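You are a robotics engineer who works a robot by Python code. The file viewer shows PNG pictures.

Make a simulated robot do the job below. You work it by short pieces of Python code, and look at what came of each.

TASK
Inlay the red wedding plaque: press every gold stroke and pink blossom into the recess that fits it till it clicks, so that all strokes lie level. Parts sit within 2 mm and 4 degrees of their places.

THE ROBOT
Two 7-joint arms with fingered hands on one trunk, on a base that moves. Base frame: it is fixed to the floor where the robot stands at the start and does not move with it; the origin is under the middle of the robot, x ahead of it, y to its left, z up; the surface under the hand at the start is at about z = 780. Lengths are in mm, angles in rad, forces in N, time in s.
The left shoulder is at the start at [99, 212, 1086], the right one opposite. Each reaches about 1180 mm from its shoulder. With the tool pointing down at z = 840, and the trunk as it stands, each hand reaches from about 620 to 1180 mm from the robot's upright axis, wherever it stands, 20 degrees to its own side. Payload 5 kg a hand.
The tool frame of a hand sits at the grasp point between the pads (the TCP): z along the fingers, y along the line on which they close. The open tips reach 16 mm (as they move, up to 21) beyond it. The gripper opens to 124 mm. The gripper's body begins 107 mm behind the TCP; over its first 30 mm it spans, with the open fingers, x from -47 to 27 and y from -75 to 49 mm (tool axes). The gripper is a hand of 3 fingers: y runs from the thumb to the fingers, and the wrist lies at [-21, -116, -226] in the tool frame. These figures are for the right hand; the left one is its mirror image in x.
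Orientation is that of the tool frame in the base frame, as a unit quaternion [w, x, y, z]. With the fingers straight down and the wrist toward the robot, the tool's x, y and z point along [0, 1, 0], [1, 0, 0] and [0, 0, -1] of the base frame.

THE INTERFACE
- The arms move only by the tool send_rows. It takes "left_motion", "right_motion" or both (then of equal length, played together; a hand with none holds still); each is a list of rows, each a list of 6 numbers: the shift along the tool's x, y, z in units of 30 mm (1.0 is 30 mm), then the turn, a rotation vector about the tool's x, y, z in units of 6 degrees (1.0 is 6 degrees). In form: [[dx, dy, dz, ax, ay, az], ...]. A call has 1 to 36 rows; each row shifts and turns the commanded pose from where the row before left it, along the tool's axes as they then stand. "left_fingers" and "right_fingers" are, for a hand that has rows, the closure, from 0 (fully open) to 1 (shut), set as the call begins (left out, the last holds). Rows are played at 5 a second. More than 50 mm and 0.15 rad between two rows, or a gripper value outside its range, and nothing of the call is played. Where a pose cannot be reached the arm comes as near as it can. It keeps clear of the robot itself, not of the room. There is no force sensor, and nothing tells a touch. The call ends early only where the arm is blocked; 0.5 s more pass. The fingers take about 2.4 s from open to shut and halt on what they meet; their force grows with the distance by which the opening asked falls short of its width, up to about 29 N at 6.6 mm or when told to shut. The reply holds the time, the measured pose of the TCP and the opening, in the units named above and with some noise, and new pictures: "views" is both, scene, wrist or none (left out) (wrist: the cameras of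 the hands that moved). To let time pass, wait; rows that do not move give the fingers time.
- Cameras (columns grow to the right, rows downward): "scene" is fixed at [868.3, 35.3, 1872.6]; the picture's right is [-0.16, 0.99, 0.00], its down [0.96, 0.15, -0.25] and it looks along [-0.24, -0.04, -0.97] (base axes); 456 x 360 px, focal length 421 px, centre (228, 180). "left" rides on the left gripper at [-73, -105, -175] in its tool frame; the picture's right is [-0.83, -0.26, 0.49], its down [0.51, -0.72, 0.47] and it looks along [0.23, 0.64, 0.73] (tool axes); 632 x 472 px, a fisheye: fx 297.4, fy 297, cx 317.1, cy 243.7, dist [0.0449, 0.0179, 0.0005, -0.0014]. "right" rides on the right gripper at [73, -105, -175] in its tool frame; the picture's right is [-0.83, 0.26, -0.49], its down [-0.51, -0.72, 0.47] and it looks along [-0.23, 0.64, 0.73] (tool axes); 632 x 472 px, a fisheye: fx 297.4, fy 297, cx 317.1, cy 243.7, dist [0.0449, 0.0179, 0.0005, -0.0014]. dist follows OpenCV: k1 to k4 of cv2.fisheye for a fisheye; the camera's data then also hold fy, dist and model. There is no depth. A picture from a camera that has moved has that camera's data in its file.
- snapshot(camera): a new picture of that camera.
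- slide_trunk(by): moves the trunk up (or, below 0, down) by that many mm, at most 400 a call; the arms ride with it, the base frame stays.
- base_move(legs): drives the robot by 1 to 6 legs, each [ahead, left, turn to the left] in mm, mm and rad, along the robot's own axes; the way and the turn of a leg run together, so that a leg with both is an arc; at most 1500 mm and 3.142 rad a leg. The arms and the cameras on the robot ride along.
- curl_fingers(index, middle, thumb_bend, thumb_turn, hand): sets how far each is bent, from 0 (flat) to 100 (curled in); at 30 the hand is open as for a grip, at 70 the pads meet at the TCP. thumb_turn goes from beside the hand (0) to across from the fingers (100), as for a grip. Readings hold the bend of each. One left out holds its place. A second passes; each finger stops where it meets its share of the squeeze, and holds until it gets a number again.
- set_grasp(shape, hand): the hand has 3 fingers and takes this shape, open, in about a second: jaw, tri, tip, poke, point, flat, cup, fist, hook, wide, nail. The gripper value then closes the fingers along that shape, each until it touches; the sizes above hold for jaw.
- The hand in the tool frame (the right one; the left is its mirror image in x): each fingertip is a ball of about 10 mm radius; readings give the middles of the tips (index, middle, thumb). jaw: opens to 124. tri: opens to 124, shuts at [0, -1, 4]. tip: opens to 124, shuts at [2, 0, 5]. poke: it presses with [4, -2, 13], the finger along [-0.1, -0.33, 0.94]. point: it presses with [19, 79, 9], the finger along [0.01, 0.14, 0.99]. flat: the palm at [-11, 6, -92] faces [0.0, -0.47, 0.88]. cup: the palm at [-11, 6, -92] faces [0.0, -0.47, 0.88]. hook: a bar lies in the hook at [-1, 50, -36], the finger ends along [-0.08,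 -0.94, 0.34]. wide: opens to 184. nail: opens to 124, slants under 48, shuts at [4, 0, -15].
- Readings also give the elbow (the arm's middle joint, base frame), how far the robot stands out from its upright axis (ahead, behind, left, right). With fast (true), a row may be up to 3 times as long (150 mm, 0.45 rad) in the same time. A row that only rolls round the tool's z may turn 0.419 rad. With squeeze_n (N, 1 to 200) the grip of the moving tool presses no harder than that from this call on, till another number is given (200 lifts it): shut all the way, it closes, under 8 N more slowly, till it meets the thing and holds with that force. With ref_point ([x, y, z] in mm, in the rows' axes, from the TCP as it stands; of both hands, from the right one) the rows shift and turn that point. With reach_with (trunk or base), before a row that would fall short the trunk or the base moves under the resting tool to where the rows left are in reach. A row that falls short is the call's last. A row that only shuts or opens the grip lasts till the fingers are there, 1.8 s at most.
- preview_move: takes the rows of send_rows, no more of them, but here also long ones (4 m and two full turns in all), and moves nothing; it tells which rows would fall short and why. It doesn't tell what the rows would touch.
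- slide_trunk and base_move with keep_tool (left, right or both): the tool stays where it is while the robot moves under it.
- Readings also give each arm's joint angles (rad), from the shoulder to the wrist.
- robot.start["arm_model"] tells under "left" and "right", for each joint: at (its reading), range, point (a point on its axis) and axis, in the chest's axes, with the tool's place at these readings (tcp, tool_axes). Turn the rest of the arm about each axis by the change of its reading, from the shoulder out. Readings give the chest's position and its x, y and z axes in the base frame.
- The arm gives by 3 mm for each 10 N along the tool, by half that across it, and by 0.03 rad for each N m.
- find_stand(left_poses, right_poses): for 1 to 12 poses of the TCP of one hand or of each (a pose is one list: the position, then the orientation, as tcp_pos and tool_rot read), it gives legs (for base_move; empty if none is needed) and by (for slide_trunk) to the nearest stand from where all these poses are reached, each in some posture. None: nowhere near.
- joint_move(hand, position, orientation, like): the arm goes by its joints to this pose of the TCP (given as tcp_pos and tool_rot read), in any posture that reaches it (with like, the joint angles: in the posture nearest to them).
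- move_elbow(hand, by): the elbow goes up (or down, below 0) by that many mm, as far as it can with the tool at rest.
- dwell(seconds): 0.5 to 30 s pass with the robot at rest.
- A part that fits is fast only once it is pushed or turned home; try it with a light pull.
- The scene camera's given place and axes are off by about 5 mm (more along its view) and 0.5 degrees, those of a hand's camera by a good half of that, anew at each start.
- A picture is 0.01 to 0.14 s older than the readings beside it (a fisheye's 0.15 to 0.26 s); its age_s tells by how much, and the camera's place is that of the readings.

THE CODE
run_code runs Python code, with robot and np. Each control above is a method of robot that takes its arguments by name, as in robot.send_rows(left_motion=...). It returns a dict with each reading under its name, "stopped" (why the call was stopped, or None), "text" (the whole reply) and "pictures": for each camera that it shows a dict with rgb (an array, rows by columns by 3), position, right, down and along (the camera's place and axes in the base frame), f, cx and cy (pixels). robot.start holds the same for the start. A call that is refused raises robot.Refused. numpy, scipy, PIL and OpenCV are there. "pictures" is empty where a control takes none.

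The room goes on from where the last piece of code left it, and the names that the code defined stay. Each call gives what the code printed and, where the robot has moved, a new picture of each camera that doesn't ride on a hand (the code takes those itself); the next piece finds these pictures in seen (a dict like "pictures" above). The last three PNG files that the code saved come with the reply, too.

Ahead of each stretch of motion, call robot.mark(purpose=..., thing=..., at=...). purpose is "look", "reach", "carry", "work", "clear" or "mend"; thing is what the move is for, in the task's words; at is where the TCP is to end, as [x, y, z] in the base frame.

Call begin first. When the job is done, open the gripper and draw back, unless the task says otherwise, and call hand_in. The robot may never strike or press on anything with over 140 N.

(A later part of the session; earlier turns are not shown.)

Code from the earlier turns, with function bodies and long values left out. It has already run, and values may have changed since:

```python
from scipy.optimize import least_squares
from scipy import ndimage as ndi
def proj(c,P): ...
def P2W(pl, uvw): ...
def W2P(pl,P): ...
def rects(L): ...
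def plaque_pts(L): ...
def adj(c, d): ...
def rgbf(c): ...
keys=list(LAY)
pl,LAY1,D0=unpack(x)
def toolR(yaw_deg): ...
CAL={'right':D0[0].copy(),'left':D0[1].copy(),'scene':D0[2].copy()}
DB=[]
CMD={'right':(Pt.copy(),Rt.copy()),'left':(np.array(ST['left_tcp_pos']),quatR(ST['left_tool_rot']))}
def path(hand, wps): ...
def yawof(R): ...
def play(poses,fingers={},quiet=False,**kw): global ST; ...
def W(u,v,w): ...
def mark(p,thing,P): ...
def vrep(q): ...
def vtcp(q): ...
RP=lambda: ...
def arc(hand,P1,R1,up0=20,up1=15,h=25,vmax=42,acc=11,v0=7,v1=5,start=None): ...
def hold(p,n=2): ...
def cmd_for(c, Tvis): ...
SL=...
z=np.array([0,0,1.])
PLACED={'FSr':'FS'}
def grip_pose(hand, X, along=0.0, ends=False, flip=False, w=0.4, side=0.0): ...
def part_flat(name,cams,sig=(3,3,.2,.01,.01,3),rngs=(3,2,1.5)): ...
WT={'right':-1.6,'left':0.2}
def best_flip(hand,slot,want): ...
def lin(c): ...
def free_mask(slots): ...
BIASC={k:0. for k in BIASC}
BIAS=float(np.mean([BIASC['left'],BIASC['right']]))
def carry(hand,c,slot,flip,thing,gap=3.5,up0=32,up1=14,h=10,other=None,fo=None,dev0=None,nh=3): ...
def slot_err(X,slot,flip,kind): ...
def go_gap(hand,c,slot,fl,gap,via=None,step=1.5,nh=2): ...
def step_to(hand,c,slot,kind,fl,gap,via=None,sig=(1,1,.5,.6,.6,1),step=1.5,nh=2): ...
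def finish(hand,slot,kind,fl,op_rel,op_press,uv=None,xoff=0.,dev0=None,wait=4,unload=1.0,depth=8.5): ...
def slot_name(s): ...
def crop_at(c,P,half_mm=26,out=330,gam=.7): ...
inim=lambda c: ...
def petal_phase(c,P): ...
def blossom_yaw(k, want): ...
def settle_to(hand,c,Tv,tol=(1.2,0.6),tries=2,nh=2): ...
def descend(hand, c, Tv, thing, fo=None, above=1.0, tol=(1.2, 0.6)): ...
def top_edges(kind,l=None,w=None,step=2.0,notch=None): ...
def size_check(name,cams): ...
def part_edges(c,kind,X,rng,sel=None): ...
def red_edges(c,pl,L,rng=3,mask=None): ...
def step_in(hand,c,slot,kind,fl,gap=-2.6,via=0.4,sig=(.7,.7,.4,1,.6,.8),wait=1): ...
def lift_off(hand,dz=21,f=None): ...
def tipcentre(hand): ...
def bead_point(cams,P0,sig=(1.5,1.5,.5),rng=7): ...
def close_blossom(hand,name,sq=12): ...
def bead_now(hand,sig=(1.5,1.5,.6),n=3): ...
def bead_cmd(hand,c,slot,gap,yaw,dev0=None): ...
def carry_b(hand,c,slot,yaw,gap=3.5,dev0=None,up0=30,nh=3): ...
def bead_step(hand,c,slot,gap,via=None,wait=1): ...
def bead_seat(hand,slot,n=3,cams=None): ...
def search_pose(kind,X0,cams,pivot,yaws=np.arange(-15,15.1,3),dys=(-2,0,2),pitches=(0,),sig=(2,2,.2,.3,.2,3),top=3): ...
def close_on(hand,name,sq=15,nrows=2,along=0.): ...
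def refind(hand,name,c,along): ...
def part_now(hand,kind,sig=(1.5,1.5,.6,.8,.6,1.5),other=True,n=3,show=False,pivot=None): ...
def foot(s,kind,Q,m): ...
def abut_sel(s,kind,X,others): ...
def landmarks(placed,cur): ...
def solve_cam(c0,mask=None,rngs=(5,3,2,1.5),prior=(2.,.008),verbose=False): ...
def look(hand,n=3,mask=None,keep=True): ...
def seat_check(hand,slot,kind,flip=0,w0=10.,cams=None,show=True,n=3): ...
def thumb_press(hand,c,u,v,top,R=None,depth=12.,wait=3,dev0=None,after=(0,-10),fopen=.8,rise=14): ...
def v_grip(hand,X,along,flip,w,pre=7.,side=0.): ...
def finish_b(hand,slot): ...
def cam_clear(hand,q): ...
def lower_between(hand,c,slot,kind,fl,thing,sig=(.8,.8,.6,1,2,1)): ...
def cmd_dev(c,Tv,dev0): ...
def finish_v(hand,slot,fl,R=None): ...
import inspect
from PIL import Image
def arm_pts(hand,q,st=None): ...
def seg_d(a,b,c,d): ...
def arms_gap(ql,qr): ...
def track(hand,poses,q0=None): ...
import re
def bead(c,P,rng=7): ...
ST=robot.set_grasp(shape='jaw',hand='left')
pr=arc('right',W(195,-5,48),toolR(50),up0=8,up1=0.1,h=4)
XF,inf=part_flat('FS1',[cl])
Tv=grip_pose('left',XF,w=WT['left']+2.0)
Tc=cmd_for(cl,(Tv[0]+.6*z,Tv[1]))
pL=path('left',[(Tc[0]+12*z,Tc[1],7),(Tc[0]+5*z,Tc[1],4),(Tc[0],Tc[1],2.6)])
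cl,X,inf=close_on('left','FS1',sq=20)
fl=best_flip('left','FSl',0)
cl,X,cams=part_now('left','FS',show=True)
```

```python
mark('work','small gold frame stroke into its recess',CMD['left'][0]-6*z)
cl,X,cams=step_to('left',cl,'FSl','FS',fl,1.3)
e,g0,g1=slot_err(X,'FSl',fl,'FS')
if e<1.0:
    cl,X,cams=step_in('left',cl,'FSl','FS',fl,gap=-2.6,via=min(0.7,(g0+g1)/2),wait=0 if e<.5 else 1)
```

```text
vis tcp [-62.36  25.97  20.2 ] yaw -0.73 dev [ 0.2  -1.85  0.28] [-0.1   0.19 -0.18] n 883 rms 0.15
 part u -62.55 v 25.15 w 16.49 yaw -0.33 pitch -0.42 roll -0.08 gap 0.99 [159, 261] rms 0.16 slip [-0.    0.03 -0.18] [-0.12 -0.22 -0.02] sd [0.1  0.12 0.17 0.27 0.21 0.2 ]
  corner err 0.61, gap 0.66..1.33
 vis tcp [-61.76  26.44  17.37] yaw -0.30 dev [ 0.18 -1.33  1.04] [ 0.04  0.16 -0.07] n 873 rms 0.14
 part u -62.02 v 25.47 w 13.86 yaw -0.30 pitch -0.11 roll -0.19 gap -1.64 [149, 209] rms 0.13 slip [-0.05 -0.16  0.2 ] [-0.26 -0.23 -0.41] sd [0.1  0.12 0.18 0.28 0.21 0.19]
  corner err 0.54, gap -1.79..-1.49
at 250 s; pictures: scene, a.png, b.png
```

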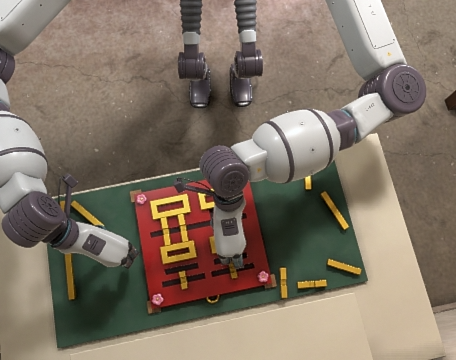

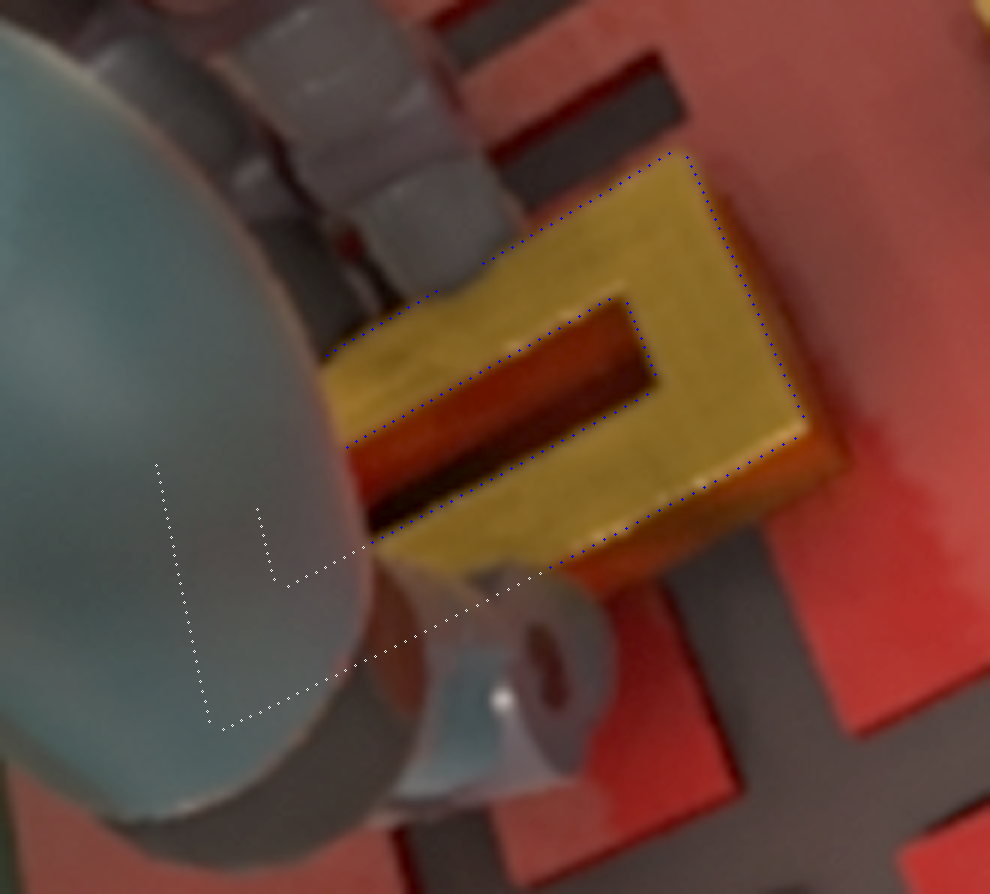

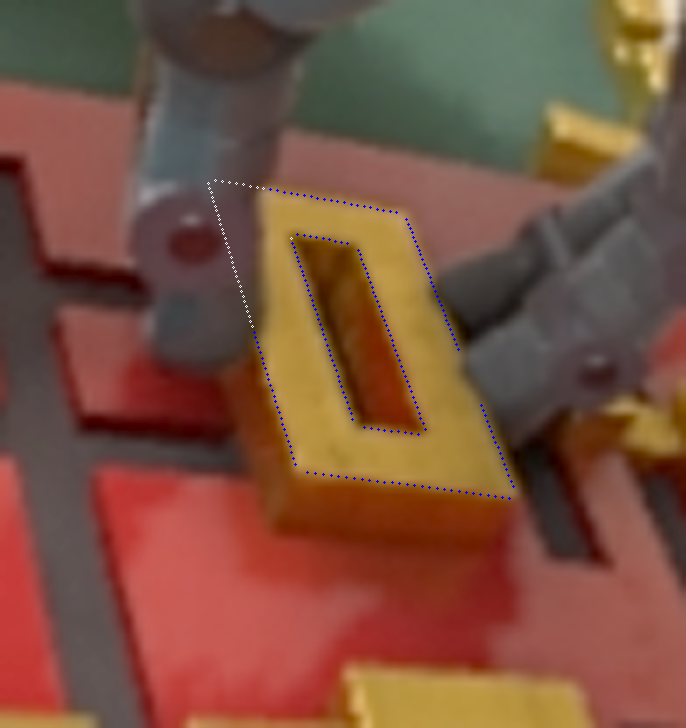

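```python
cams,X=finish('left','FSl','FS',fl,49,8,dev0=(0.2,-1.3,.5),depth=12)
```

```text
left t=252.1 tcp [-60.17  26.71  35.18] yaw -0.31 dev [ 1.78 -1.06  0.85] [ 0.06  0.08 -0.08] w 48.8 tips [[-9.2, 34.7, 4.5], [15.3, 33.6, 4.5], [-0.1, -36.4, 4.7]]  
FSl u -62.10 v 25.23 w 11.06 yaw -0.48 pitch -0.21 roll -0.08 [177, 231] rms 0.12 sd [0.19 0.28 0.22]
left t=255.5 tcp [-60.71  25.52  35.58] yaw -0.23 dev [ 1.43 -1.38  0.38] [ 0.09 -0.22 -0.04] w 7.4 tips [[-8.2, 13.8, 5.3], [14.8, 14.0, 5.1], [-0.4, -15.9, 3.5]]  
FSl u -62.02 v 25.04 w 9.67 yaw -0.03 pitch -0.28 roll 0.54 [131, 217] rms 0.16 sd [0.21 0.32 0.29]
at 256 s; pictures: scene, a.png, b.png
```

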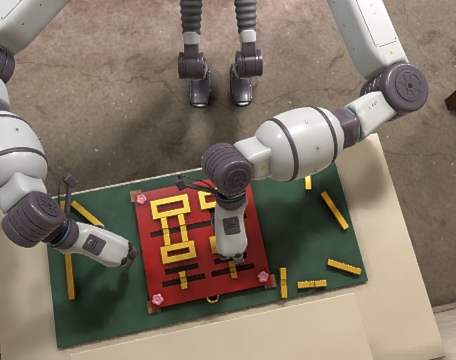

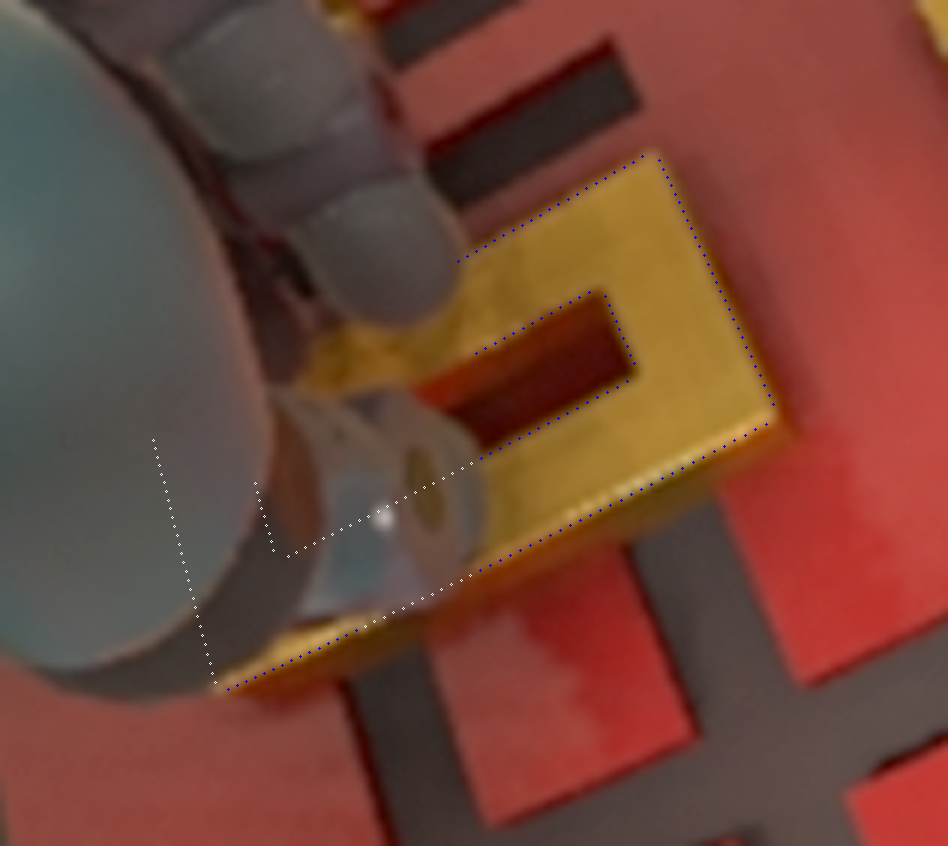

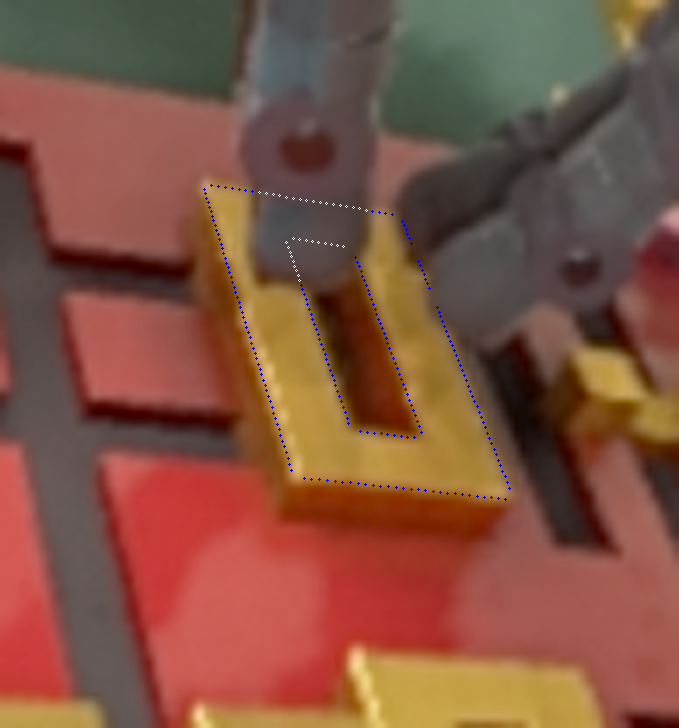

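```python
PLACED['FSl']='FS'; CUR={}
cl,cr=cams
import cv2
from PIL import ImageDraw
def rect_view(c,u0,u1,v0,v1,w,s=6,grid=10):
    uu,vv=np.meshgrid(np.arange(u0,u1,1/s),np.arange(v1,v0,-1/s)); P=pl[:3]+np.stack([uu,vv,np.full_like(uu,w)],-1).reshape(-1,3)@RP().T
    p=proj(c,P).reshape(*uu.shape,2).astype(np.float32); im=cv2.remap(np.clip(rgbf(c),0,255).astype(np.uint8),p[...,0],p[...,1],cv2.INTER_CUBIC)
    im=Image.fromarray(im); d=ImageDraw.Draw(im)
    for u in range(int(np.ceil(u0/grid))*grid,int(u1),grid):
        for v in range(int(np.ceil(v0/grid))*grid,int(v1),grid):
            x,y=(u-u0)*s,(v1-v)*s; d.line([x-3,y,x+3,y],fill='cyan'); d.line([x,y-3,x,y+3],fill='cyan')
        d.text(((u-u0)*s-10,2),str(u),fill='white')
    for v in range(int(np.ceil(v0/grid))*grid,int(v1),grid): d.text((2,(v1-v)*s-5),str(v),fill='white')
    return np.array(im)
for i,c in list(enumerate(DB))[-25:]: print(i,c['cam'],np.round(W2P(pl,c['cmd'][0])),round(yawof(c['cmd'][1])))
```

```text
45 left [ 84. -12.  23.] -84
46 left [ 84. -12.  16.] -84
47 left [ 84. -12.  34.] -84
48 left [ 85. -15.  39.] -84
49 right [ 371. -146.   28.] 22
50 right [ 374. -145.    3.] 22
51 right [-130. -125.   35.] 22
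52 left [-131.  126.   22.] 25
53 left [-131.  125.   19.] 25
54 left [-131.  126.   17.] 25
55 left [-131.  126.   35.] 25
56 left [-129.  123.   38.] 25
57 left [-221. -148.   26.] 9
58 right [  22. -166.   30.] 89
59 right [  24. -166.    1.] 89
60 right [62. 94. 23.] -1
61 right [62. 94. 18.] -1
62 right [62. 94. 36.] -1
63 right [62. 94. 36.] -1
64 left [-220. -147.    1.] 9
65 left [-62.  26.  22.] -1
66 left [-63.  28.  20.] -1
67 left [-62.  28.  16.] 0
68 left [-62.  28.  34.] 0
69 left [-62.  27.  35.] 0
at 256 s; pictures: none, as the robot has not moved
```

```python
def solved(c): 
    q=solve_cam(adj(c,CAL[c['cam']]),c['mask']); q['raw']=c; return q
c56=solved(DB[56]); c69=cl; c64=solved(DB[64])
Image.fromarray(np.hstack([rect_view(c,-200,-110,105,195,-10,s=6) for c in (c56,c69,c64)])).save('a.png')
im=Image.fromarray(cr['rgb']); im.resize((im.width*2,im.height*2),Image.LANCZOS).save('b.png')
im=Image.fromarray(cl['rgb']); im.resize((im.width*2,im.height*2),Image.LANCZOS).save('c.png')
```

```text
at 256 s; pictures: a.png, b.png, c.png
```

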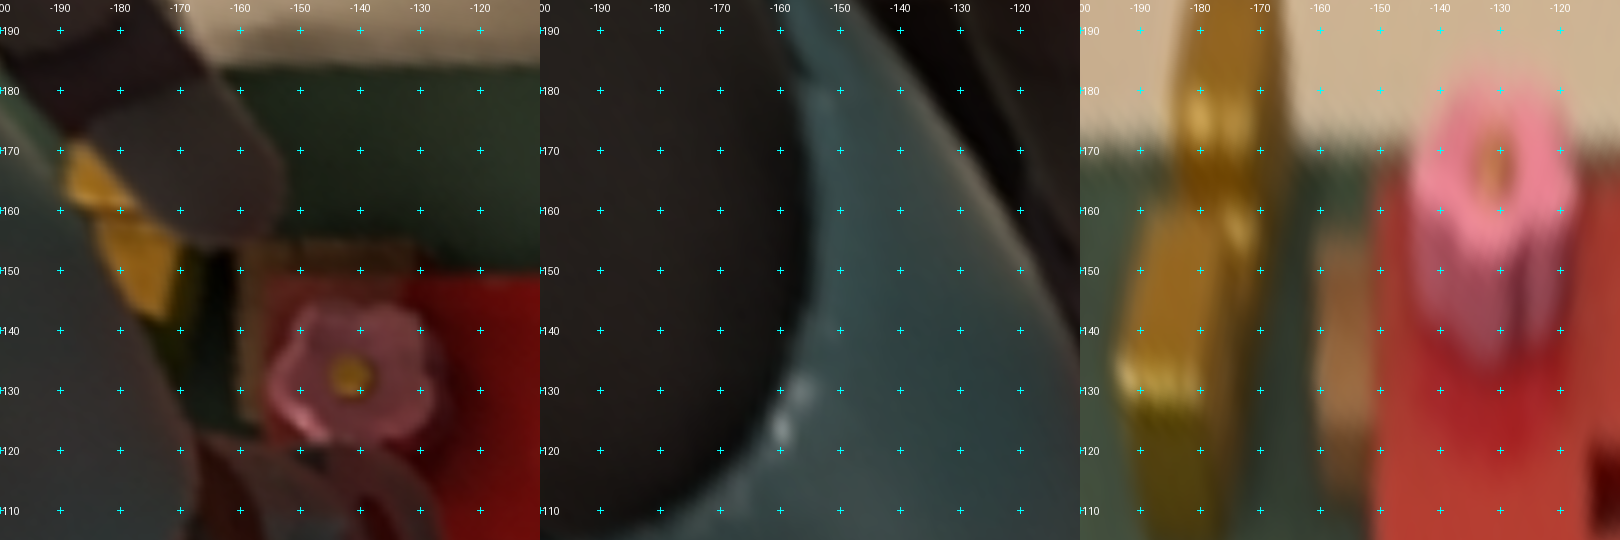

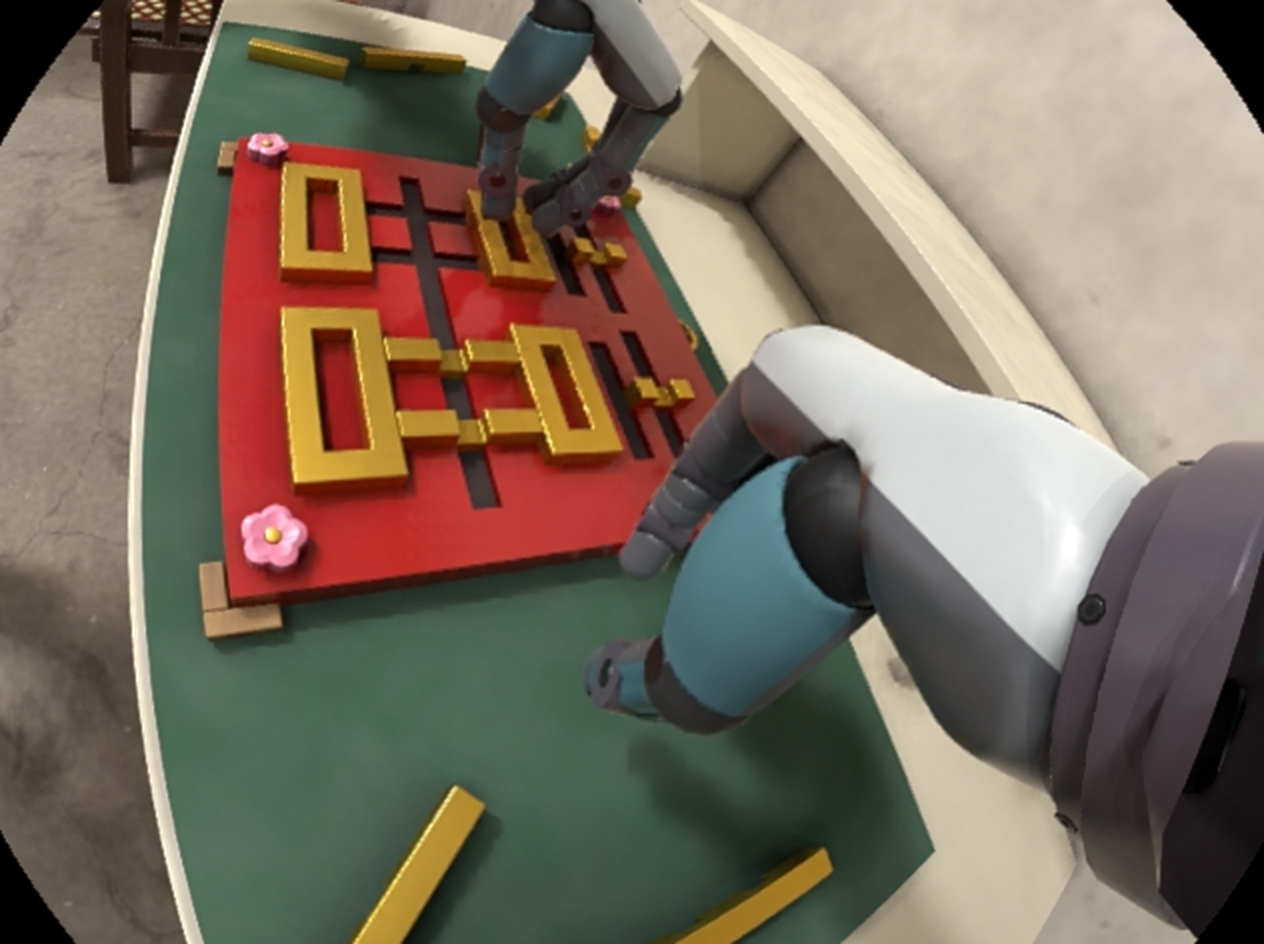

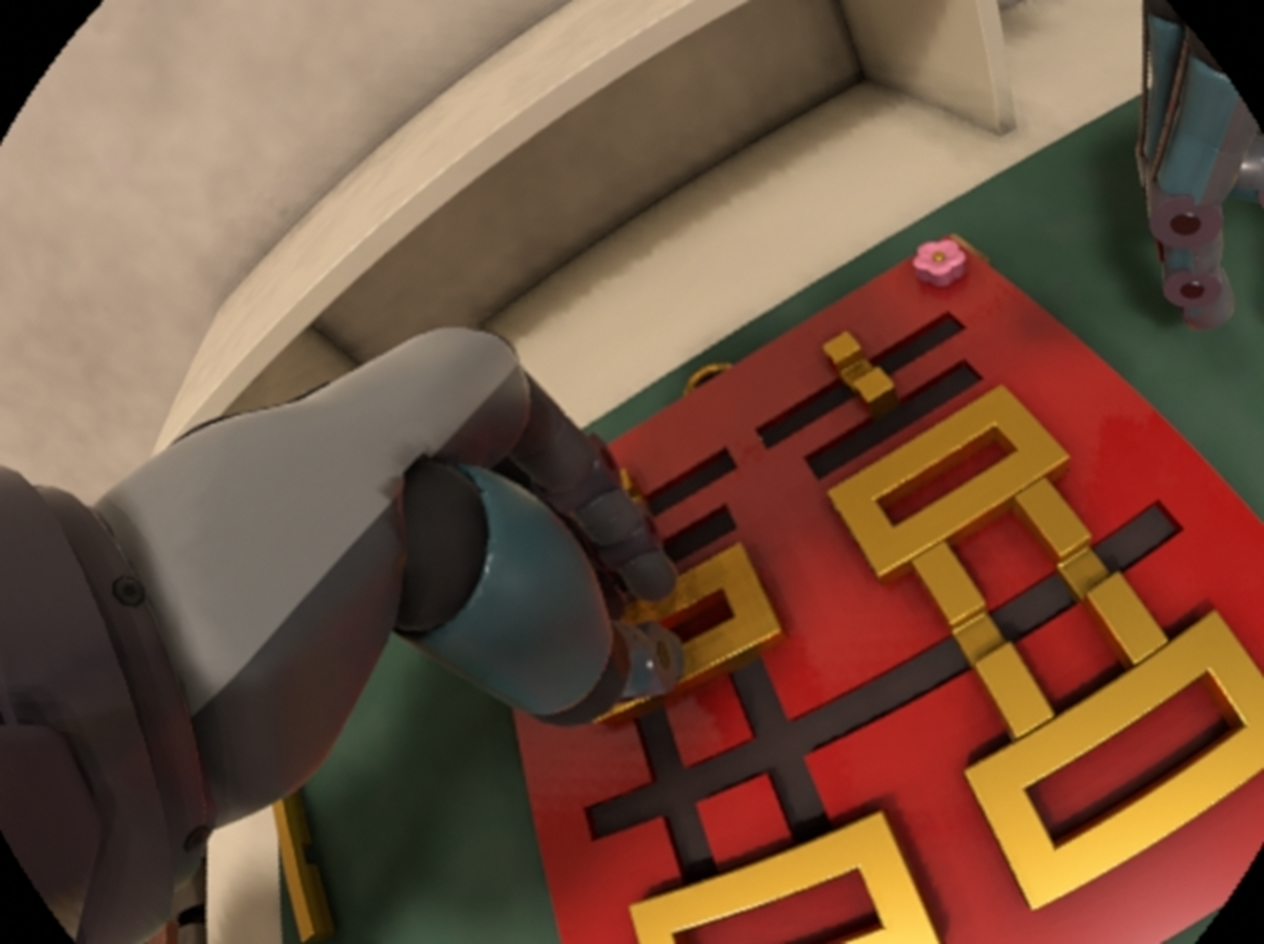

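```python
print([n for n in ('ray','unproj','backproj','pix2ray','hit','on_plane') if n in globals()])
def ray_of(c,px):
    f=lambda d:proj(c,c['position']+100*(c['along']+d[0]*c['right']+d[1]*c['down']))-np.array(px)
    d=least_squares(f,[0,0]).x; r=c['along']+d[0]*c['right']+d[1]*c['down']; return r/np.linalg.norm(r)
T=vtcp(cl)
sil=[(680,92),(678,75),(668,55),(655,38),(640,20),(622,2),(668,125),(650,160),(625,195)]
for px in sil:
    r=ray_of(cr,np.array(px)/2-.25); o=T[1].T@(cr['position']-T[0]); d=T[1].T@r
    print(px,[np.round(o+d*(x-o[0])/d[0]) for x in (-20,10,40)])
# shelf edges as modelled, drawn in both pictures
def draw_lines(c,lines,s=2):
    im=Image.fromarray(np.clip(rgbf(c),0,255).astype(np.uint8)); im=im.resize((im.width*s,im.height*s),Image.LANCZOS); d=ImageDraw.Draw(im)
    for A,B in lines:
        P=np.array([W(*(np.array(A)+(np.array(B)-np.array(A))*t)) for t in np.linspace(0,1,60)]); p=(proj(c,P)+.5)*s
        for x,y in p: d.ellipse([x-1,y-1,x+1,y+1],fill='blue')
    return im
L=[((-300,198,w),(302,198,w)) for w in (129,147)]
draw_lines(cr,L).save('a.png'); draw_lines(c56,L).save('b.png'); draw_lines(c64,L).save('c.png')
```

```text
['ray']
(680, 92) [array([ -20.,   41., -105.]), array([ 10.,  62., -95.]), array([ 40.,  84., -86.])]
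(678, 75) [array([ -20.,   34., -113.]), array([  10.,   54., -105.]), array([ 40.,  75., -96.])]
(668, 55) [array([ -20.,   22., -121.]), array([  10.,   41., -113.]), array([  40.,   61., -105.])]
(655, 38) [array([ -20.,   10., -126.]), array([  10.,   28., -119.]), array([  40.,   46., -112.])]
(640, 20) [array([ -20.,   -3., -132.]), array([  10.,   14., -125.]), array([  40.,   31., -119.])]
(622, 2) [array([ -20.,  -16., -136.]), array([  10.,   -0., -130.]), array([  40.,   15., -124.])]
(668, 125) [array([-20.,  46., -84.]), array([ 10.,  68., -72.]), array([ 40.,  91., -60.])]
(650, 160) [array([-20.,  49., -60.]), array([ 10.,  72., -45.]), array([ 40.,  94., -31.])]
(625, 195) [array([-20.,  48., -32.]), array([ 10.,  70., -14.]), array([40., 92.,  3.])]
at 256 s; pictures: a.png, b.png, c.png
```

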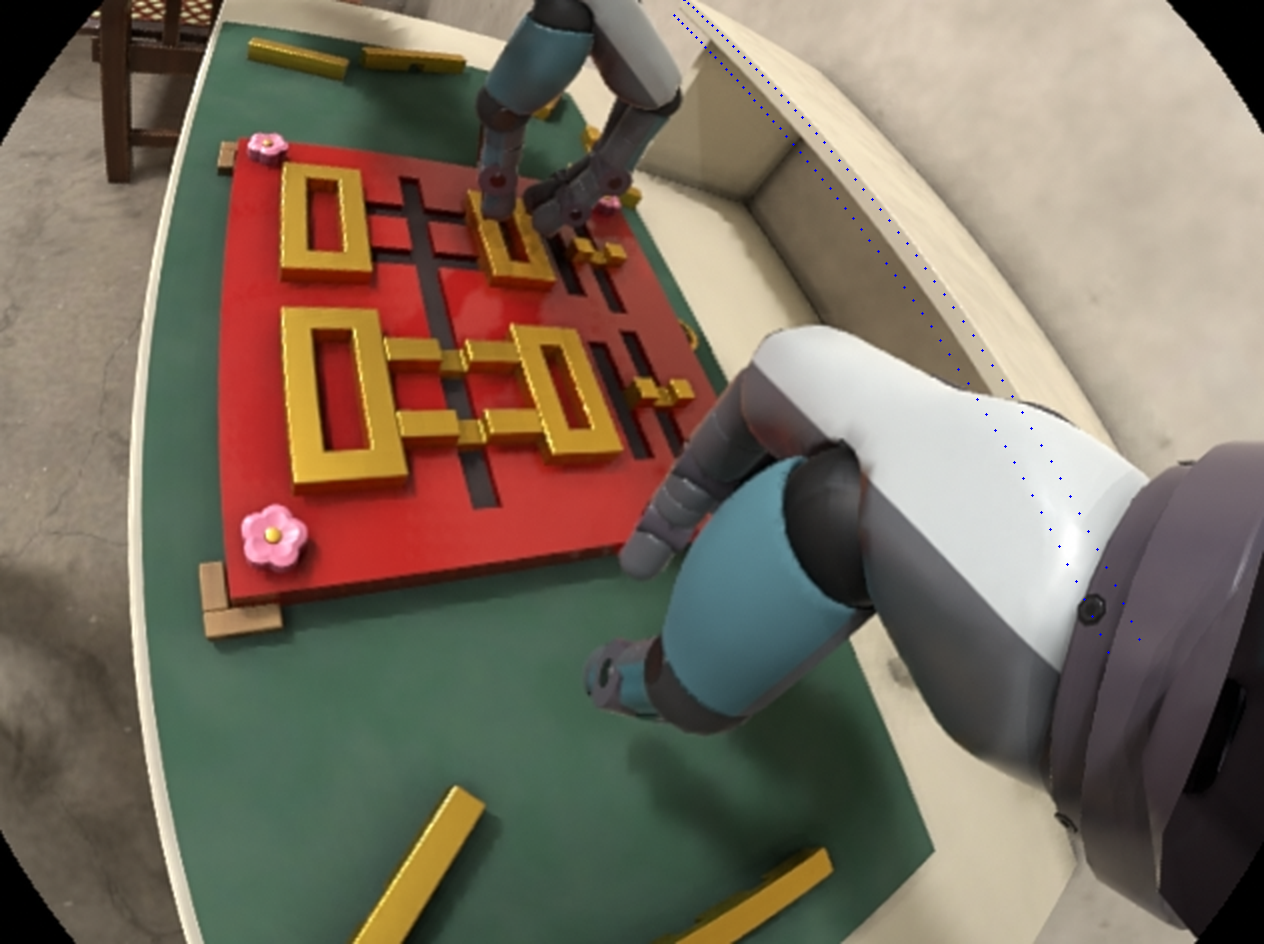

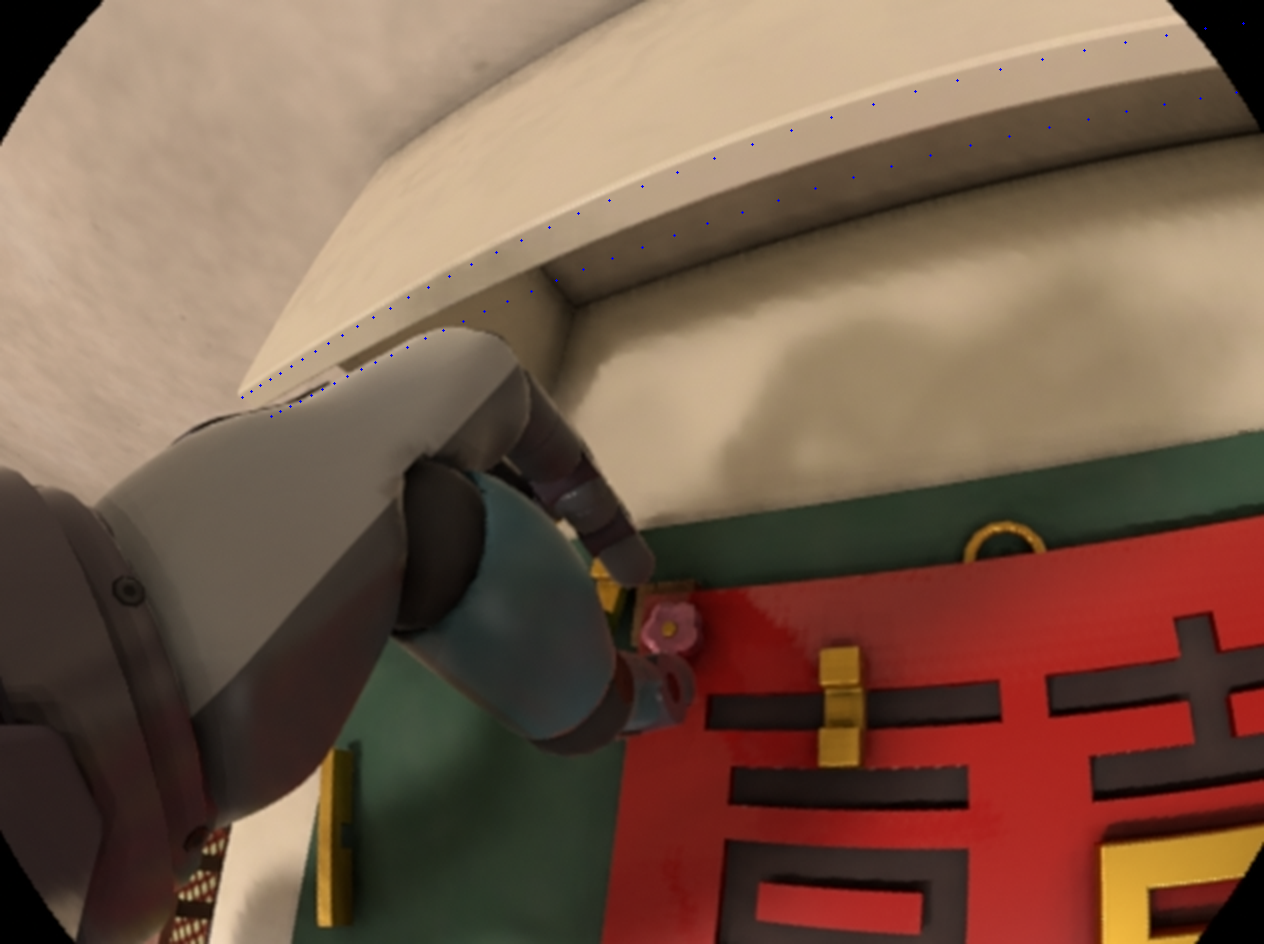

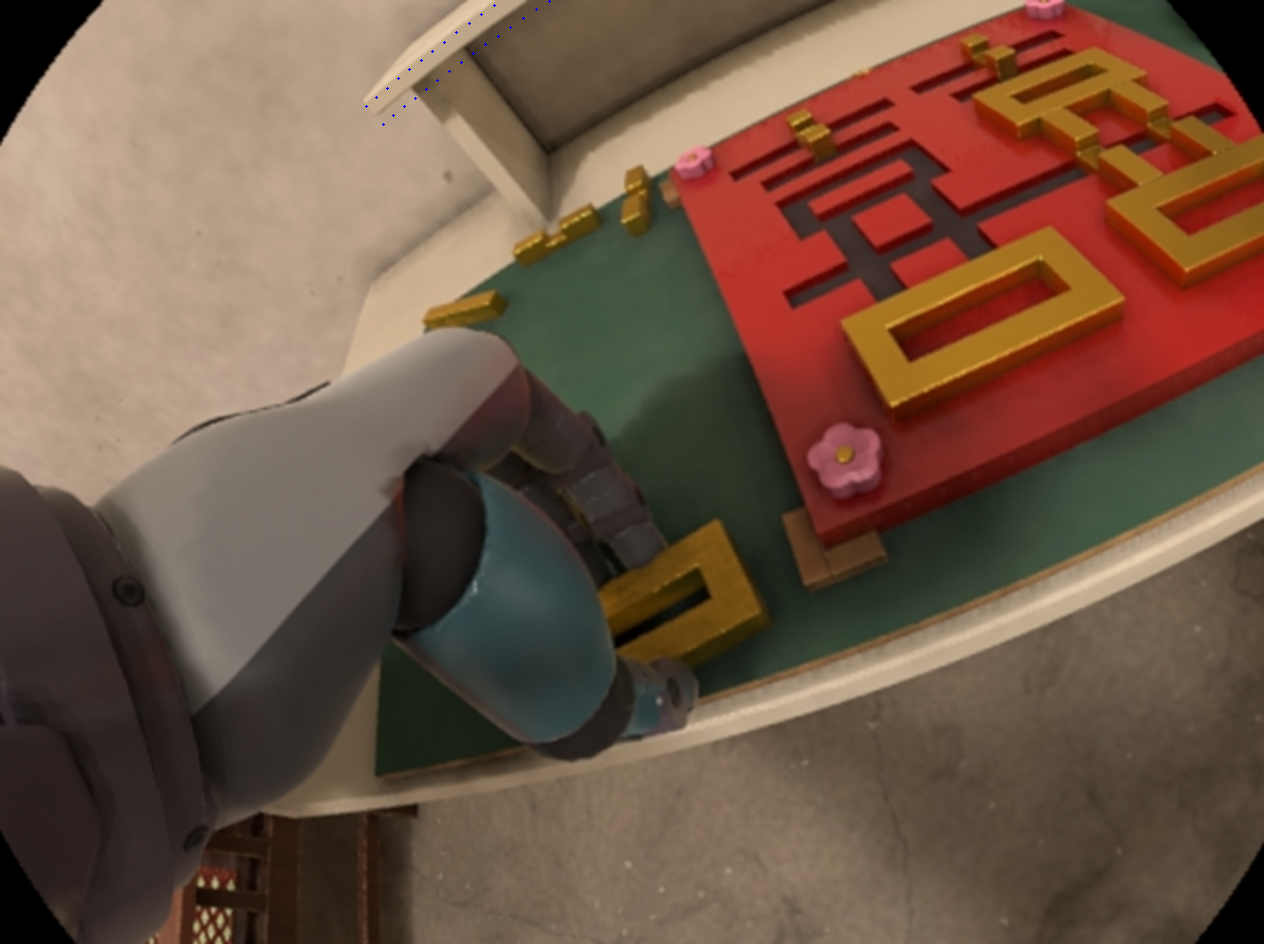

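```python
views=[c56,c64,cr,cl,solved(DB[55]),solved(DB[52]),solved(DB[62]),solved(DB[60]),solved(DB[57]),solved(DB[47])]
vs=np.arange(180,225,.5); ws=np.arange(120,165,.5); us=np.linspace(-280,280,57)
S=np.zeros((len(ws),len(vs)))
for c in views:
    g=ndi.gaussian_filter(rgbf(c).mean(2),.7)
    VV,WW,UU=np.meshgrid(vs,ws,us); P=pl[:3]+np.stack([UU,VV,WW],-1).reshape(-1,3)@RP().T
    p=proj(c,P); p2=proj(c,P+[0,0,.5]); t=proj(c,P+RP()@[.5,0,0])-p; t/=np.linalg.norm(t,axis=1)[:,None]; n=np.c_[-t[:,1],t[:,0]]; n*=np.sign(np.sum(n*(p2-p),1))[:,None]
    ok=(p[:,0]>3)&(p[:,0]<628)&(p[:,1]>3)&(p[:,1]<468)
    a=ndi.map_coordinates(g,(p+n).T[::-1],order=1)-ndi.map_coordinates(g,(p-n).T[::-1],order=1)
    s=(np.clip(a,-25,25)*ok).reshape(VV.shape).sum(2); S+=s/np.abs(s).max()
from scipy.ndimage import maximum_filter
m=(S==maximum_filter(S,9))&(S>.3*S.max())
for i,j in zip(*np.nonzero(m)): print(vs[j],ws[i],S[i,j])
Image.fromarray(np.clip(128+S[::-1]/S.max()*127,0,255).astype(np.uint8)).resize((720,720),Image.BICUBIC).save('a.png')
```

```text
Traceback (most recent call last):
  File "code120", line 2, in solved
    q=solve_cam(adj(c,CAL[c['cam']]),c['mask']); q['raw']=c; return q
  File "code73", line 24, in solve_cam
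    d=np.zeros(6); P,N,K=plaque_pts(L); P=P2W(pl,P); pr=np.array([prior[0]]*3+[prior[1]]*3)
                         ~~~~~~~~~~^^^
  File "code5", line 37, in plaque_pts
    R=rects(L); i=SAM[:,0].astype(int); sd=SAM[:,1].astype(int); t=SAM[:,2]; r=R[i]
  File "code5", line 6, in rects
    W=L['W']; R=[]
      ~^^^^^
TypeError: list indices must be integers or slices, not str
at 256 s; pictures: none, as the robot has not moved
```

```python
import gc,linecache
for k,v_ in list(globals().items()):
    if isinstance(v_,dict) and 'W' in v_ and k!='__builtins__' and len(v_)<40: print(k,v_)
for o in gc.get_objects():
    if isinstance(o,dict) and 'W' in o and len(o)<40 and isinstance(o['W'],(int,float,np.floating)): print('gc',o)
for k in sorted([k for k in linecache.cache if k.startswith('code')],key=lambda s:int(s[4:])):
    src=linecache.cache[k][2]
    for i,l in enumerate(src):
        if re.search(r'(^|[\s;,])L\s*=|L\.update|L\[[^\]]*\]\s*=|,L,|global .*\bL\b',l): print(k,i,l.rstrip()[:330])
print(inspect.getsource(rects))
```

```text
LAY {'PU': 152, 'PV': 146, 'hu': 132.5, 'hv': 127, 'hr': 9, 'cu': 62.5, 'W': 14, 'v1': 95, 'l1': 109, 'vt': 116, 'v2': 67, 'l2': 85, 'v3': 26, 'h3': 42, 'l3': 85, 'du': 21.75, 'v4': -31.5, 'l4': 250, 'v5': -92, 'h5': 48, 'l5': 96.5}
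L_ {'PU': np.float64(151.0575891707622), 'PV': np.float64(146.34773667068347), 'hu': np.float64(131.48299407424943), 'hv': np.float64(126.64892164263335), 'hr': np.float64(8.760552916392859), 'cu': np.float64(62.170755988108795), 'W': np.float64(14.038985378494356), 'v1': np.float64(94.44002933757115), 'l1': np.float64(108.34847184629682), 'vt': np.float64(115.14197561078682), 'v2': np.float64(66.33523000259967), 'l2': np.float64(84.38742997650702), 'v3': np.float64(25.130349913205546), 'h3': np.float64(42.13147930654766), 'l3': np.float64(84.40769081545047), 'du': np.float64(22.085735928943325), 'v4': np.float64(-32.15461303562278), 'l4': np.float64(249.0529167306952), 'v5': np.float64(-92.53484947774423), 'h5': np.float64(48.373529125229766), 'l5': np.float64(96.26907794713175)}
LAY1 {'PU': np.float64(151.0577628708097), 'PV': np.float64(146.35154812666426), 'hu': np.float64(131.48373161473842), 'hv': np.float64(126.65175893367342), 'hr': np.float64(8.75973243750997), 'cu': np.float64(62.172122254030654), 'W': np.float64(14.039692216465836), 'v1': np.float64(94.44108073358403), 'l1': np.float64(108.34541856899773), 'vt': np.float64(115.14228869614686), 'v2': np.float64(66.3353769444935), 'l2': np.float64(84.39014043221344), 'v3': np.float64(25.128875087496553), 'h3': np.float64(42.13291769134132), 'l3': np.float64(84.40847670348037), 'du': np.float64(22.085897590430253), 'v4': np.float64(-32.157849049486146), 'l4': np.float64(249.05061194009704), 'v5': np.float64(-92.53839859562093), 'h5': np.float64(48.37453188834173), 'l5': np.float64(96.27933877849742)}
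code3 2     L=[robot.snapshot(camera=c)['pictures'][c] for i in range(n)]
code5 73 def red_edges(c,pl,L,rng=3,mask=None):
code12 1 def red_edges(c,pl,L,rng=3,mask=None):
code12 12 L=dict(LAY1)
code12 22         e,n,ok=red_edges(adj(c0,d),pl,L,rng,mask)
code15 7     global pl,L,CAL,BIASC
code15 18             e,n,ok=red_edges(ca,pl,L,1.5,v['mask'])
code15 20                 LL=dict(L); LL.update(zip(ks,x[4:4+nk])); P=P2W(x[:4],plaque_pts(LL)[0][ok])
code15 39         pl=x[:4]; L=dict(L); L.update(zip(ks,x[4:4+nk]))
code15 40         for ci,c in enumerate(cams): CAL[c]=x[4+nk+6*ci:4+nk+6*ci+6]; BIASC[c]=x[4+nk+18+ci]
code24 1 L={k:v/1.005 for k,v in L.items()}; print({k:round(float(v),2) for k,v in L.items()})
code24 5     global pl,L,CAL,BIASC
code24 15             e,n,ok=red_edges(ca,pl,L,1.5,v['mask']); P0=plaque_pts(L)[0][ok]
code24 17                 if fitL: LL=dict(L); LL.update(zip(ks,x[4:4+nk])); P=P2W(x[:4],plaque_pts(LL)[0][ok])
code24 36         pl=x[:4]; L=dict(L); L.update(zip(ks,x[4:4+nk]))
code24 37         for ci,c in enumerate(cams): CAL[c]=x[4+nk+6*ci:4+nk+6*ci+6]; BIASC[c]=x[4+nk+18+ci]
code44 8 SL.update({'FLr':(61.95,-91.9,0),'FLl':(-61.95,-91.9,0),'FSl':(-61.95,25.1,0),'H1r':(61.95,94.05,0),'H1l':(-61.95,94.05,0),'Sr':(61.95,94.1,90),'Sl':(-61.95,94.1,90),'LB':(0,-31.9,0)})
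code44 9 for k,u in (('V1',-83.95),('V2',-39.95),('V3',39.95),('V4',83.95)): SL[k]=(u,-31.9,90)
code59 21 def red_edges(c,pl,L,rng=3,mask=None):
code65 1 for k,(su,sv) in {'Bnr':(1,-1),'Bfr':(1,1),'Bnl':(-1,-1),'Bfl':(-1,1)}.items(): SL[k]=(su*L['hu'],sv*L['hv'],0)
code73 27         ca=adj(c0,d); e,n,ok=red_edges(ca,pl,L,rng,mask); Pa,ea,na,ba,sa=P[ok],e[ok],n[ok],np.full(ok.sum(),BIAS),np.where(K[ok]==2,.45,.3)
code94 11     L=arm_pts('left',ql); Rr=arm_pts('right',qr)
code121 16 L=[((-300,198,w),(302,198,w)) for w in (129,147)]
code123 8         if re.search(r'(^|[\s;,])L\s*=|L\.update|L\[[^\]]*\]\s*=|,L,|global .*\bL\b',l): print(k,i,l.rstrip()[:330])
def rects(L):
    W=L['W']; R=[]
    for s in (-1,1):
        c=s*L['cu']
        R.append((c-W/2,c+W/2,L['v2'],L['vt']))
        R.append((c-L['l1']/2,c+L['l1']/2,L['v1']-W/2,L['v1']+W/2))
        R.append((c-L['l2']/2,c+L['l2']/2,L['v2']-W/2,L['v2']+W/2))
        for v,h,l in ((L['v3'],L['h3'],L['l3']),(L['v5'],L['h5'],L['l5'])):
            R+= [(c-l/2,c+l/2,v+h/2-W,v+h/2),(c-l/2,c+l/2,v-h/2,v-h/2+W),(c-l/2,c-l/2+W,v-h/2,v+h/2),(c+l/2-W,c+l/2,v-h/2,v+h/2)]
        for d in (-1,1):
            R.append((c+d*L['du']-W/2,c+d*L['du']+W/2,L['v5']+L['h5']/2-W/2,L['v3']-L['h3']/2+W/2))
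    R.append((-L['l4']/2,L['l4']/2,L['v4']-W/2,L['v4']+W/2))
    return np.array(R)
at 256 s; pictures: none, as the robot has not moved
```

```python
print(keys); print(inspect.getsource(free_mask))
L={k:float(v)/1.005 for k,v in LAY1.items()}; L['cu']=61.95; L['hu']=float(SL['Bfr'][0]); L['hv']=float(SL['Bfr'][1])
_ks=[k for k in keys if k not in ('cu','hu','hv')]
for _it in range(2):
    _obs=[]
    for _v in DB:
        if _v['cam']=='scene': continue
        _ca=adj(adj(_v,CAL[_v['cam']]),_v['d']); _e,_n,_ok=red_edges(_ca,pl,L,1.5,_v['mask']); _obs.append((_ca,_e[_ok],_n[_ok],_ok,BIASC[_v['cam']]))
    def _f(x):
        LL=dict(L); LL.update(zip(_ks,x)); P=P2W(pl,plaque_pts(LL)[0])
        return np.concatenate([np.sum((proj(ca,P[ok])-e)*n,1)-b for ca,e,n,ok,b in _obs])/.4
    _s=least_squares(_f,[L[k] for k in _ks],loss='cauchy'); L.update(zip(_ks,map(float,_s.x)))
print({k:round(v,2) for k,v in L.items()}, BIAS, BIASC)
for _i in (40,47,52,57,60,62,64,66,69):
    _q=solved(DB[_i]); print(_i,DB[_i]['cam'],_q['dd'][:3]-DB[_i]['d'][:3],np.degrees(_q['dd'][3:]-DB[_i]['d'][3:]),_q['nfit'],round(_q['rms'],3))
import copy; L_SAVE=copy.deepcopy(L)
# which short global names do the helpers rely on?
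import types
used=set()
def names(co):
    import dis
    for i in dis.get_instructions(co):
        if i.opname=='LOAD_GLOBAL': used.add(i.argval)
    for k in co.co_consts:
        if isinstance(k,types.CodeType): names(k)
for k,f_ in list(globals().items()):
    if isinstance(f_,types.FunctionType) and f_.__code__.co_filename.startswith('code'): names(f_.__code__)
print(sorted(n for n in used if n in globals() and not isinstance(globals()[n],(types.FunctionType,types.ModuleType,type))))
```

```text
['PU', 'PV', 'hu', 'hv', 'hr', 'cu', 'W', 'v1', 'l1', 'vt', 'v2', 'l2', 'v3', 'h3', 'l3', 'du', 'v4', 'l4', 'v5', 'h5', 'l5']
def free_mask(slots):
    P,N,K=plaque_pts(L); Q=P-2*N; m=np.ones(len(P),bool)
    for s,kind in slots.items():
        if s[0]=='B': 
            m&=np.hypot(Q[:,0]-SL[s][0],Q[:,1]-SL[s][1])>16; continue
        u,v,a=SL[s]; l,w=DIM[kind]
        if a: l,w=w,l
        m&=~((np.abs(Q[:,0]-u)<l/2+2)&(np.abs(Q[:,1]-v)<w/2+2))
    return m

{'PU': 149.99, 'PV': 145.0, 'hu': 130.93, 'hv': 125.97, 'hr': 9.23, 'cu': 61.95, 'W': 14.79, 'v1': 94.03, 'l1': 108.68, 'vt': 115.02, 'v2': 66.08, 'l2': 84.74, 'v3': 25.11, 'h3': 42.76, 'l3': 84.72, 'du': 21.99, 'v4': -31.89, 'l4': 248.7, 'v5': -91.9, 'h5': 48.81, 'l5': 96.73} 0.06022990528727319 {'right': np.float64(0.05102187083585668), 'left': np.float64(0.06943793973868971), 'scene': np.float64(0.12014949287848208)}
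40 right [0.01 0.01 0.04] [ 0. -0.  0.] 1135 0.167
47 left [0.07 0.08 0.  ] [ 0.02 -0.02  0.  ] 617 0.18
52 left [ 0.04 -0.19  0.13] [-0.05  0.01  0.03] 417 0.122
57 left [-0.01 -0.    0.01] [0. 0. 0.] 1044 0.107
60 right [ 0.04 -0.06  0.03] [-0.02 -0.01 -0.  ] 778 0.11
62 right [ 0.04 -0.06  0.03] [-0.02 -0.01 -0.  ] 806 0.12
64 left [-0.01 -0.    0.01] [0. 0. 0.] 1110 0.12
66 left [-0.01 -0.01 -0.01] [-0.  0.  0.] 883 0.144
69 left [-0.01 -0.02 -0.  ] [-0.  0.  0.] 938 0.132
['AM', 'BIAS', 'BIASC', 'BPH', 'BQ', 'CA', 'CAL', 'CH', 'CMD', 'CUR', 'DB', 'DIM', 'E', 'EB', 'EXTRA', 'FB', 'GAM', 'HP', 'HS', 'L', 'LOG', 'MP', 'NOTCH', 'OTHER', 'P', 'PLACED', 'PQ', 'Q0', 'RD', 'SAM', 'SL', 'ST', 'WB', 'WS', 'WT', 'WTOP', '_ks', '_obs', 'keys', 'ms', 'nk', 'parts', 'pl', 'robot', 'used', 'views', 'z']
at 256 s; pictures: none, as the robot has not moved
```

```python
def shelf_scan(vw):
    vs=np.arange(180,225,.5); ws=np.arange(120,165,.5); us=np.linspace(-280,280,57); S=np.zeros((len(ws),len(vs)))
    for c in vw:
        g=ndi.gaussian_filter(rgbf(c).mean(2),.7)
        VV,WW,UU=np.meshgrid(vs,ws,us); P=pl[:3]+np.stack([UU,VV,WW],-1).reshape(-1,3)@RP().T
        p=proj(c,P); p2=proj(c,P+[0,0,.5]); t=proj(c,P+RP()@[.5,0,0])-p; t/=np.linalg.norm(t,axis=1)[:,None]; n=np.c_[-t[:,1],t[:,0]]; n*=np.sign(np.sum(n*(p2-p),1))[:,None]
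        ok=(p[:,0]>3)&(p[:,0]<628)&(p[:,1]>3)&(p[:,1]<468)
        a=ndi.map_coordinates(g,(p+n).T[::-1],order=1)-ndi.map_coordinates(g,(p-n).T[::-1],order=1)
        s=(np.clip(a,-25,25)*ok).reshape(VV.shape).sum(2); S+=s/np.abs(s).max()
    m=(S==ndi.maximum_filter(S,9))&(S>.3*S.max())
    for i,j in zip(*np.nonzero(m)): print(vs[j],ws[i],S[i,j])
    Image.fromarray(np.clip(128+S[::-1]/S.max()*127,0,255).astype(np.uint8)).resize((720,720),Image.BICUBIC).save('a.png')
shelf_scan([c56,c64,cr,cl]+[solved(DB[i]) for i in (55,52,62,60,57,47)])
```

```text
224.5 136.5 2.871403308585286
197.5 138.0 7.935978686437011
224.5 143.5 3.21525069931522
215.0 145.5 3.989152081310749
197.5 149.5 8.157669186592102
at 256 s; pictures: a.png
```

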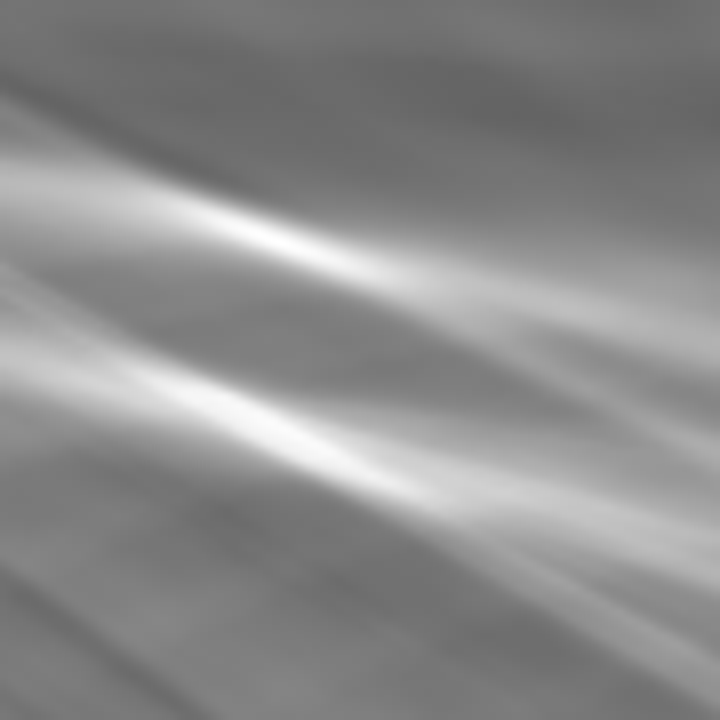

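```python
def on_w(c,px,w):
    r=ray_of(c,np.array(px)/2-.25); t=(pl[2]+w-c['position'][2])/r[2]; return W2P(pl,c['position']+t*r)
print('c64 panel foot',on_w(c64,(545,222),-21),on_w(c64,(553,152),-21),on_w(c64,(532,228),-21))
print('cr',on_w(cr,(748,203),-21),on_w(cr,(640,168),-21))
print('c56',on_w(c56,(575,305),-21))
Image.fromarray(np.hstack([rect_view(c,-330,-200,140,300,-21,s=5,grid=20) for c in (c64,solved(DB[57]))])).save('a.png')
Image.fromarray(crop_at(c64,W(-280,210,50),230,1000)).save('b.png')
Image.fromarray(crop_at(cr,W(-280,210,50),260,1000)).save('c.png')
```

```text
c64 panel foot [-262.49  227.02  -21.  ] [-249.5  375.5  -21. ] [-275.97  231.28  -21.  ]
cr [-254.67  395.66  -21.  ] [-256.09  232.52  -21.  ]
c56 [-254.25  393.81  -21.  ]
at 256 s; pictures: a.png, b.png, c.png
```

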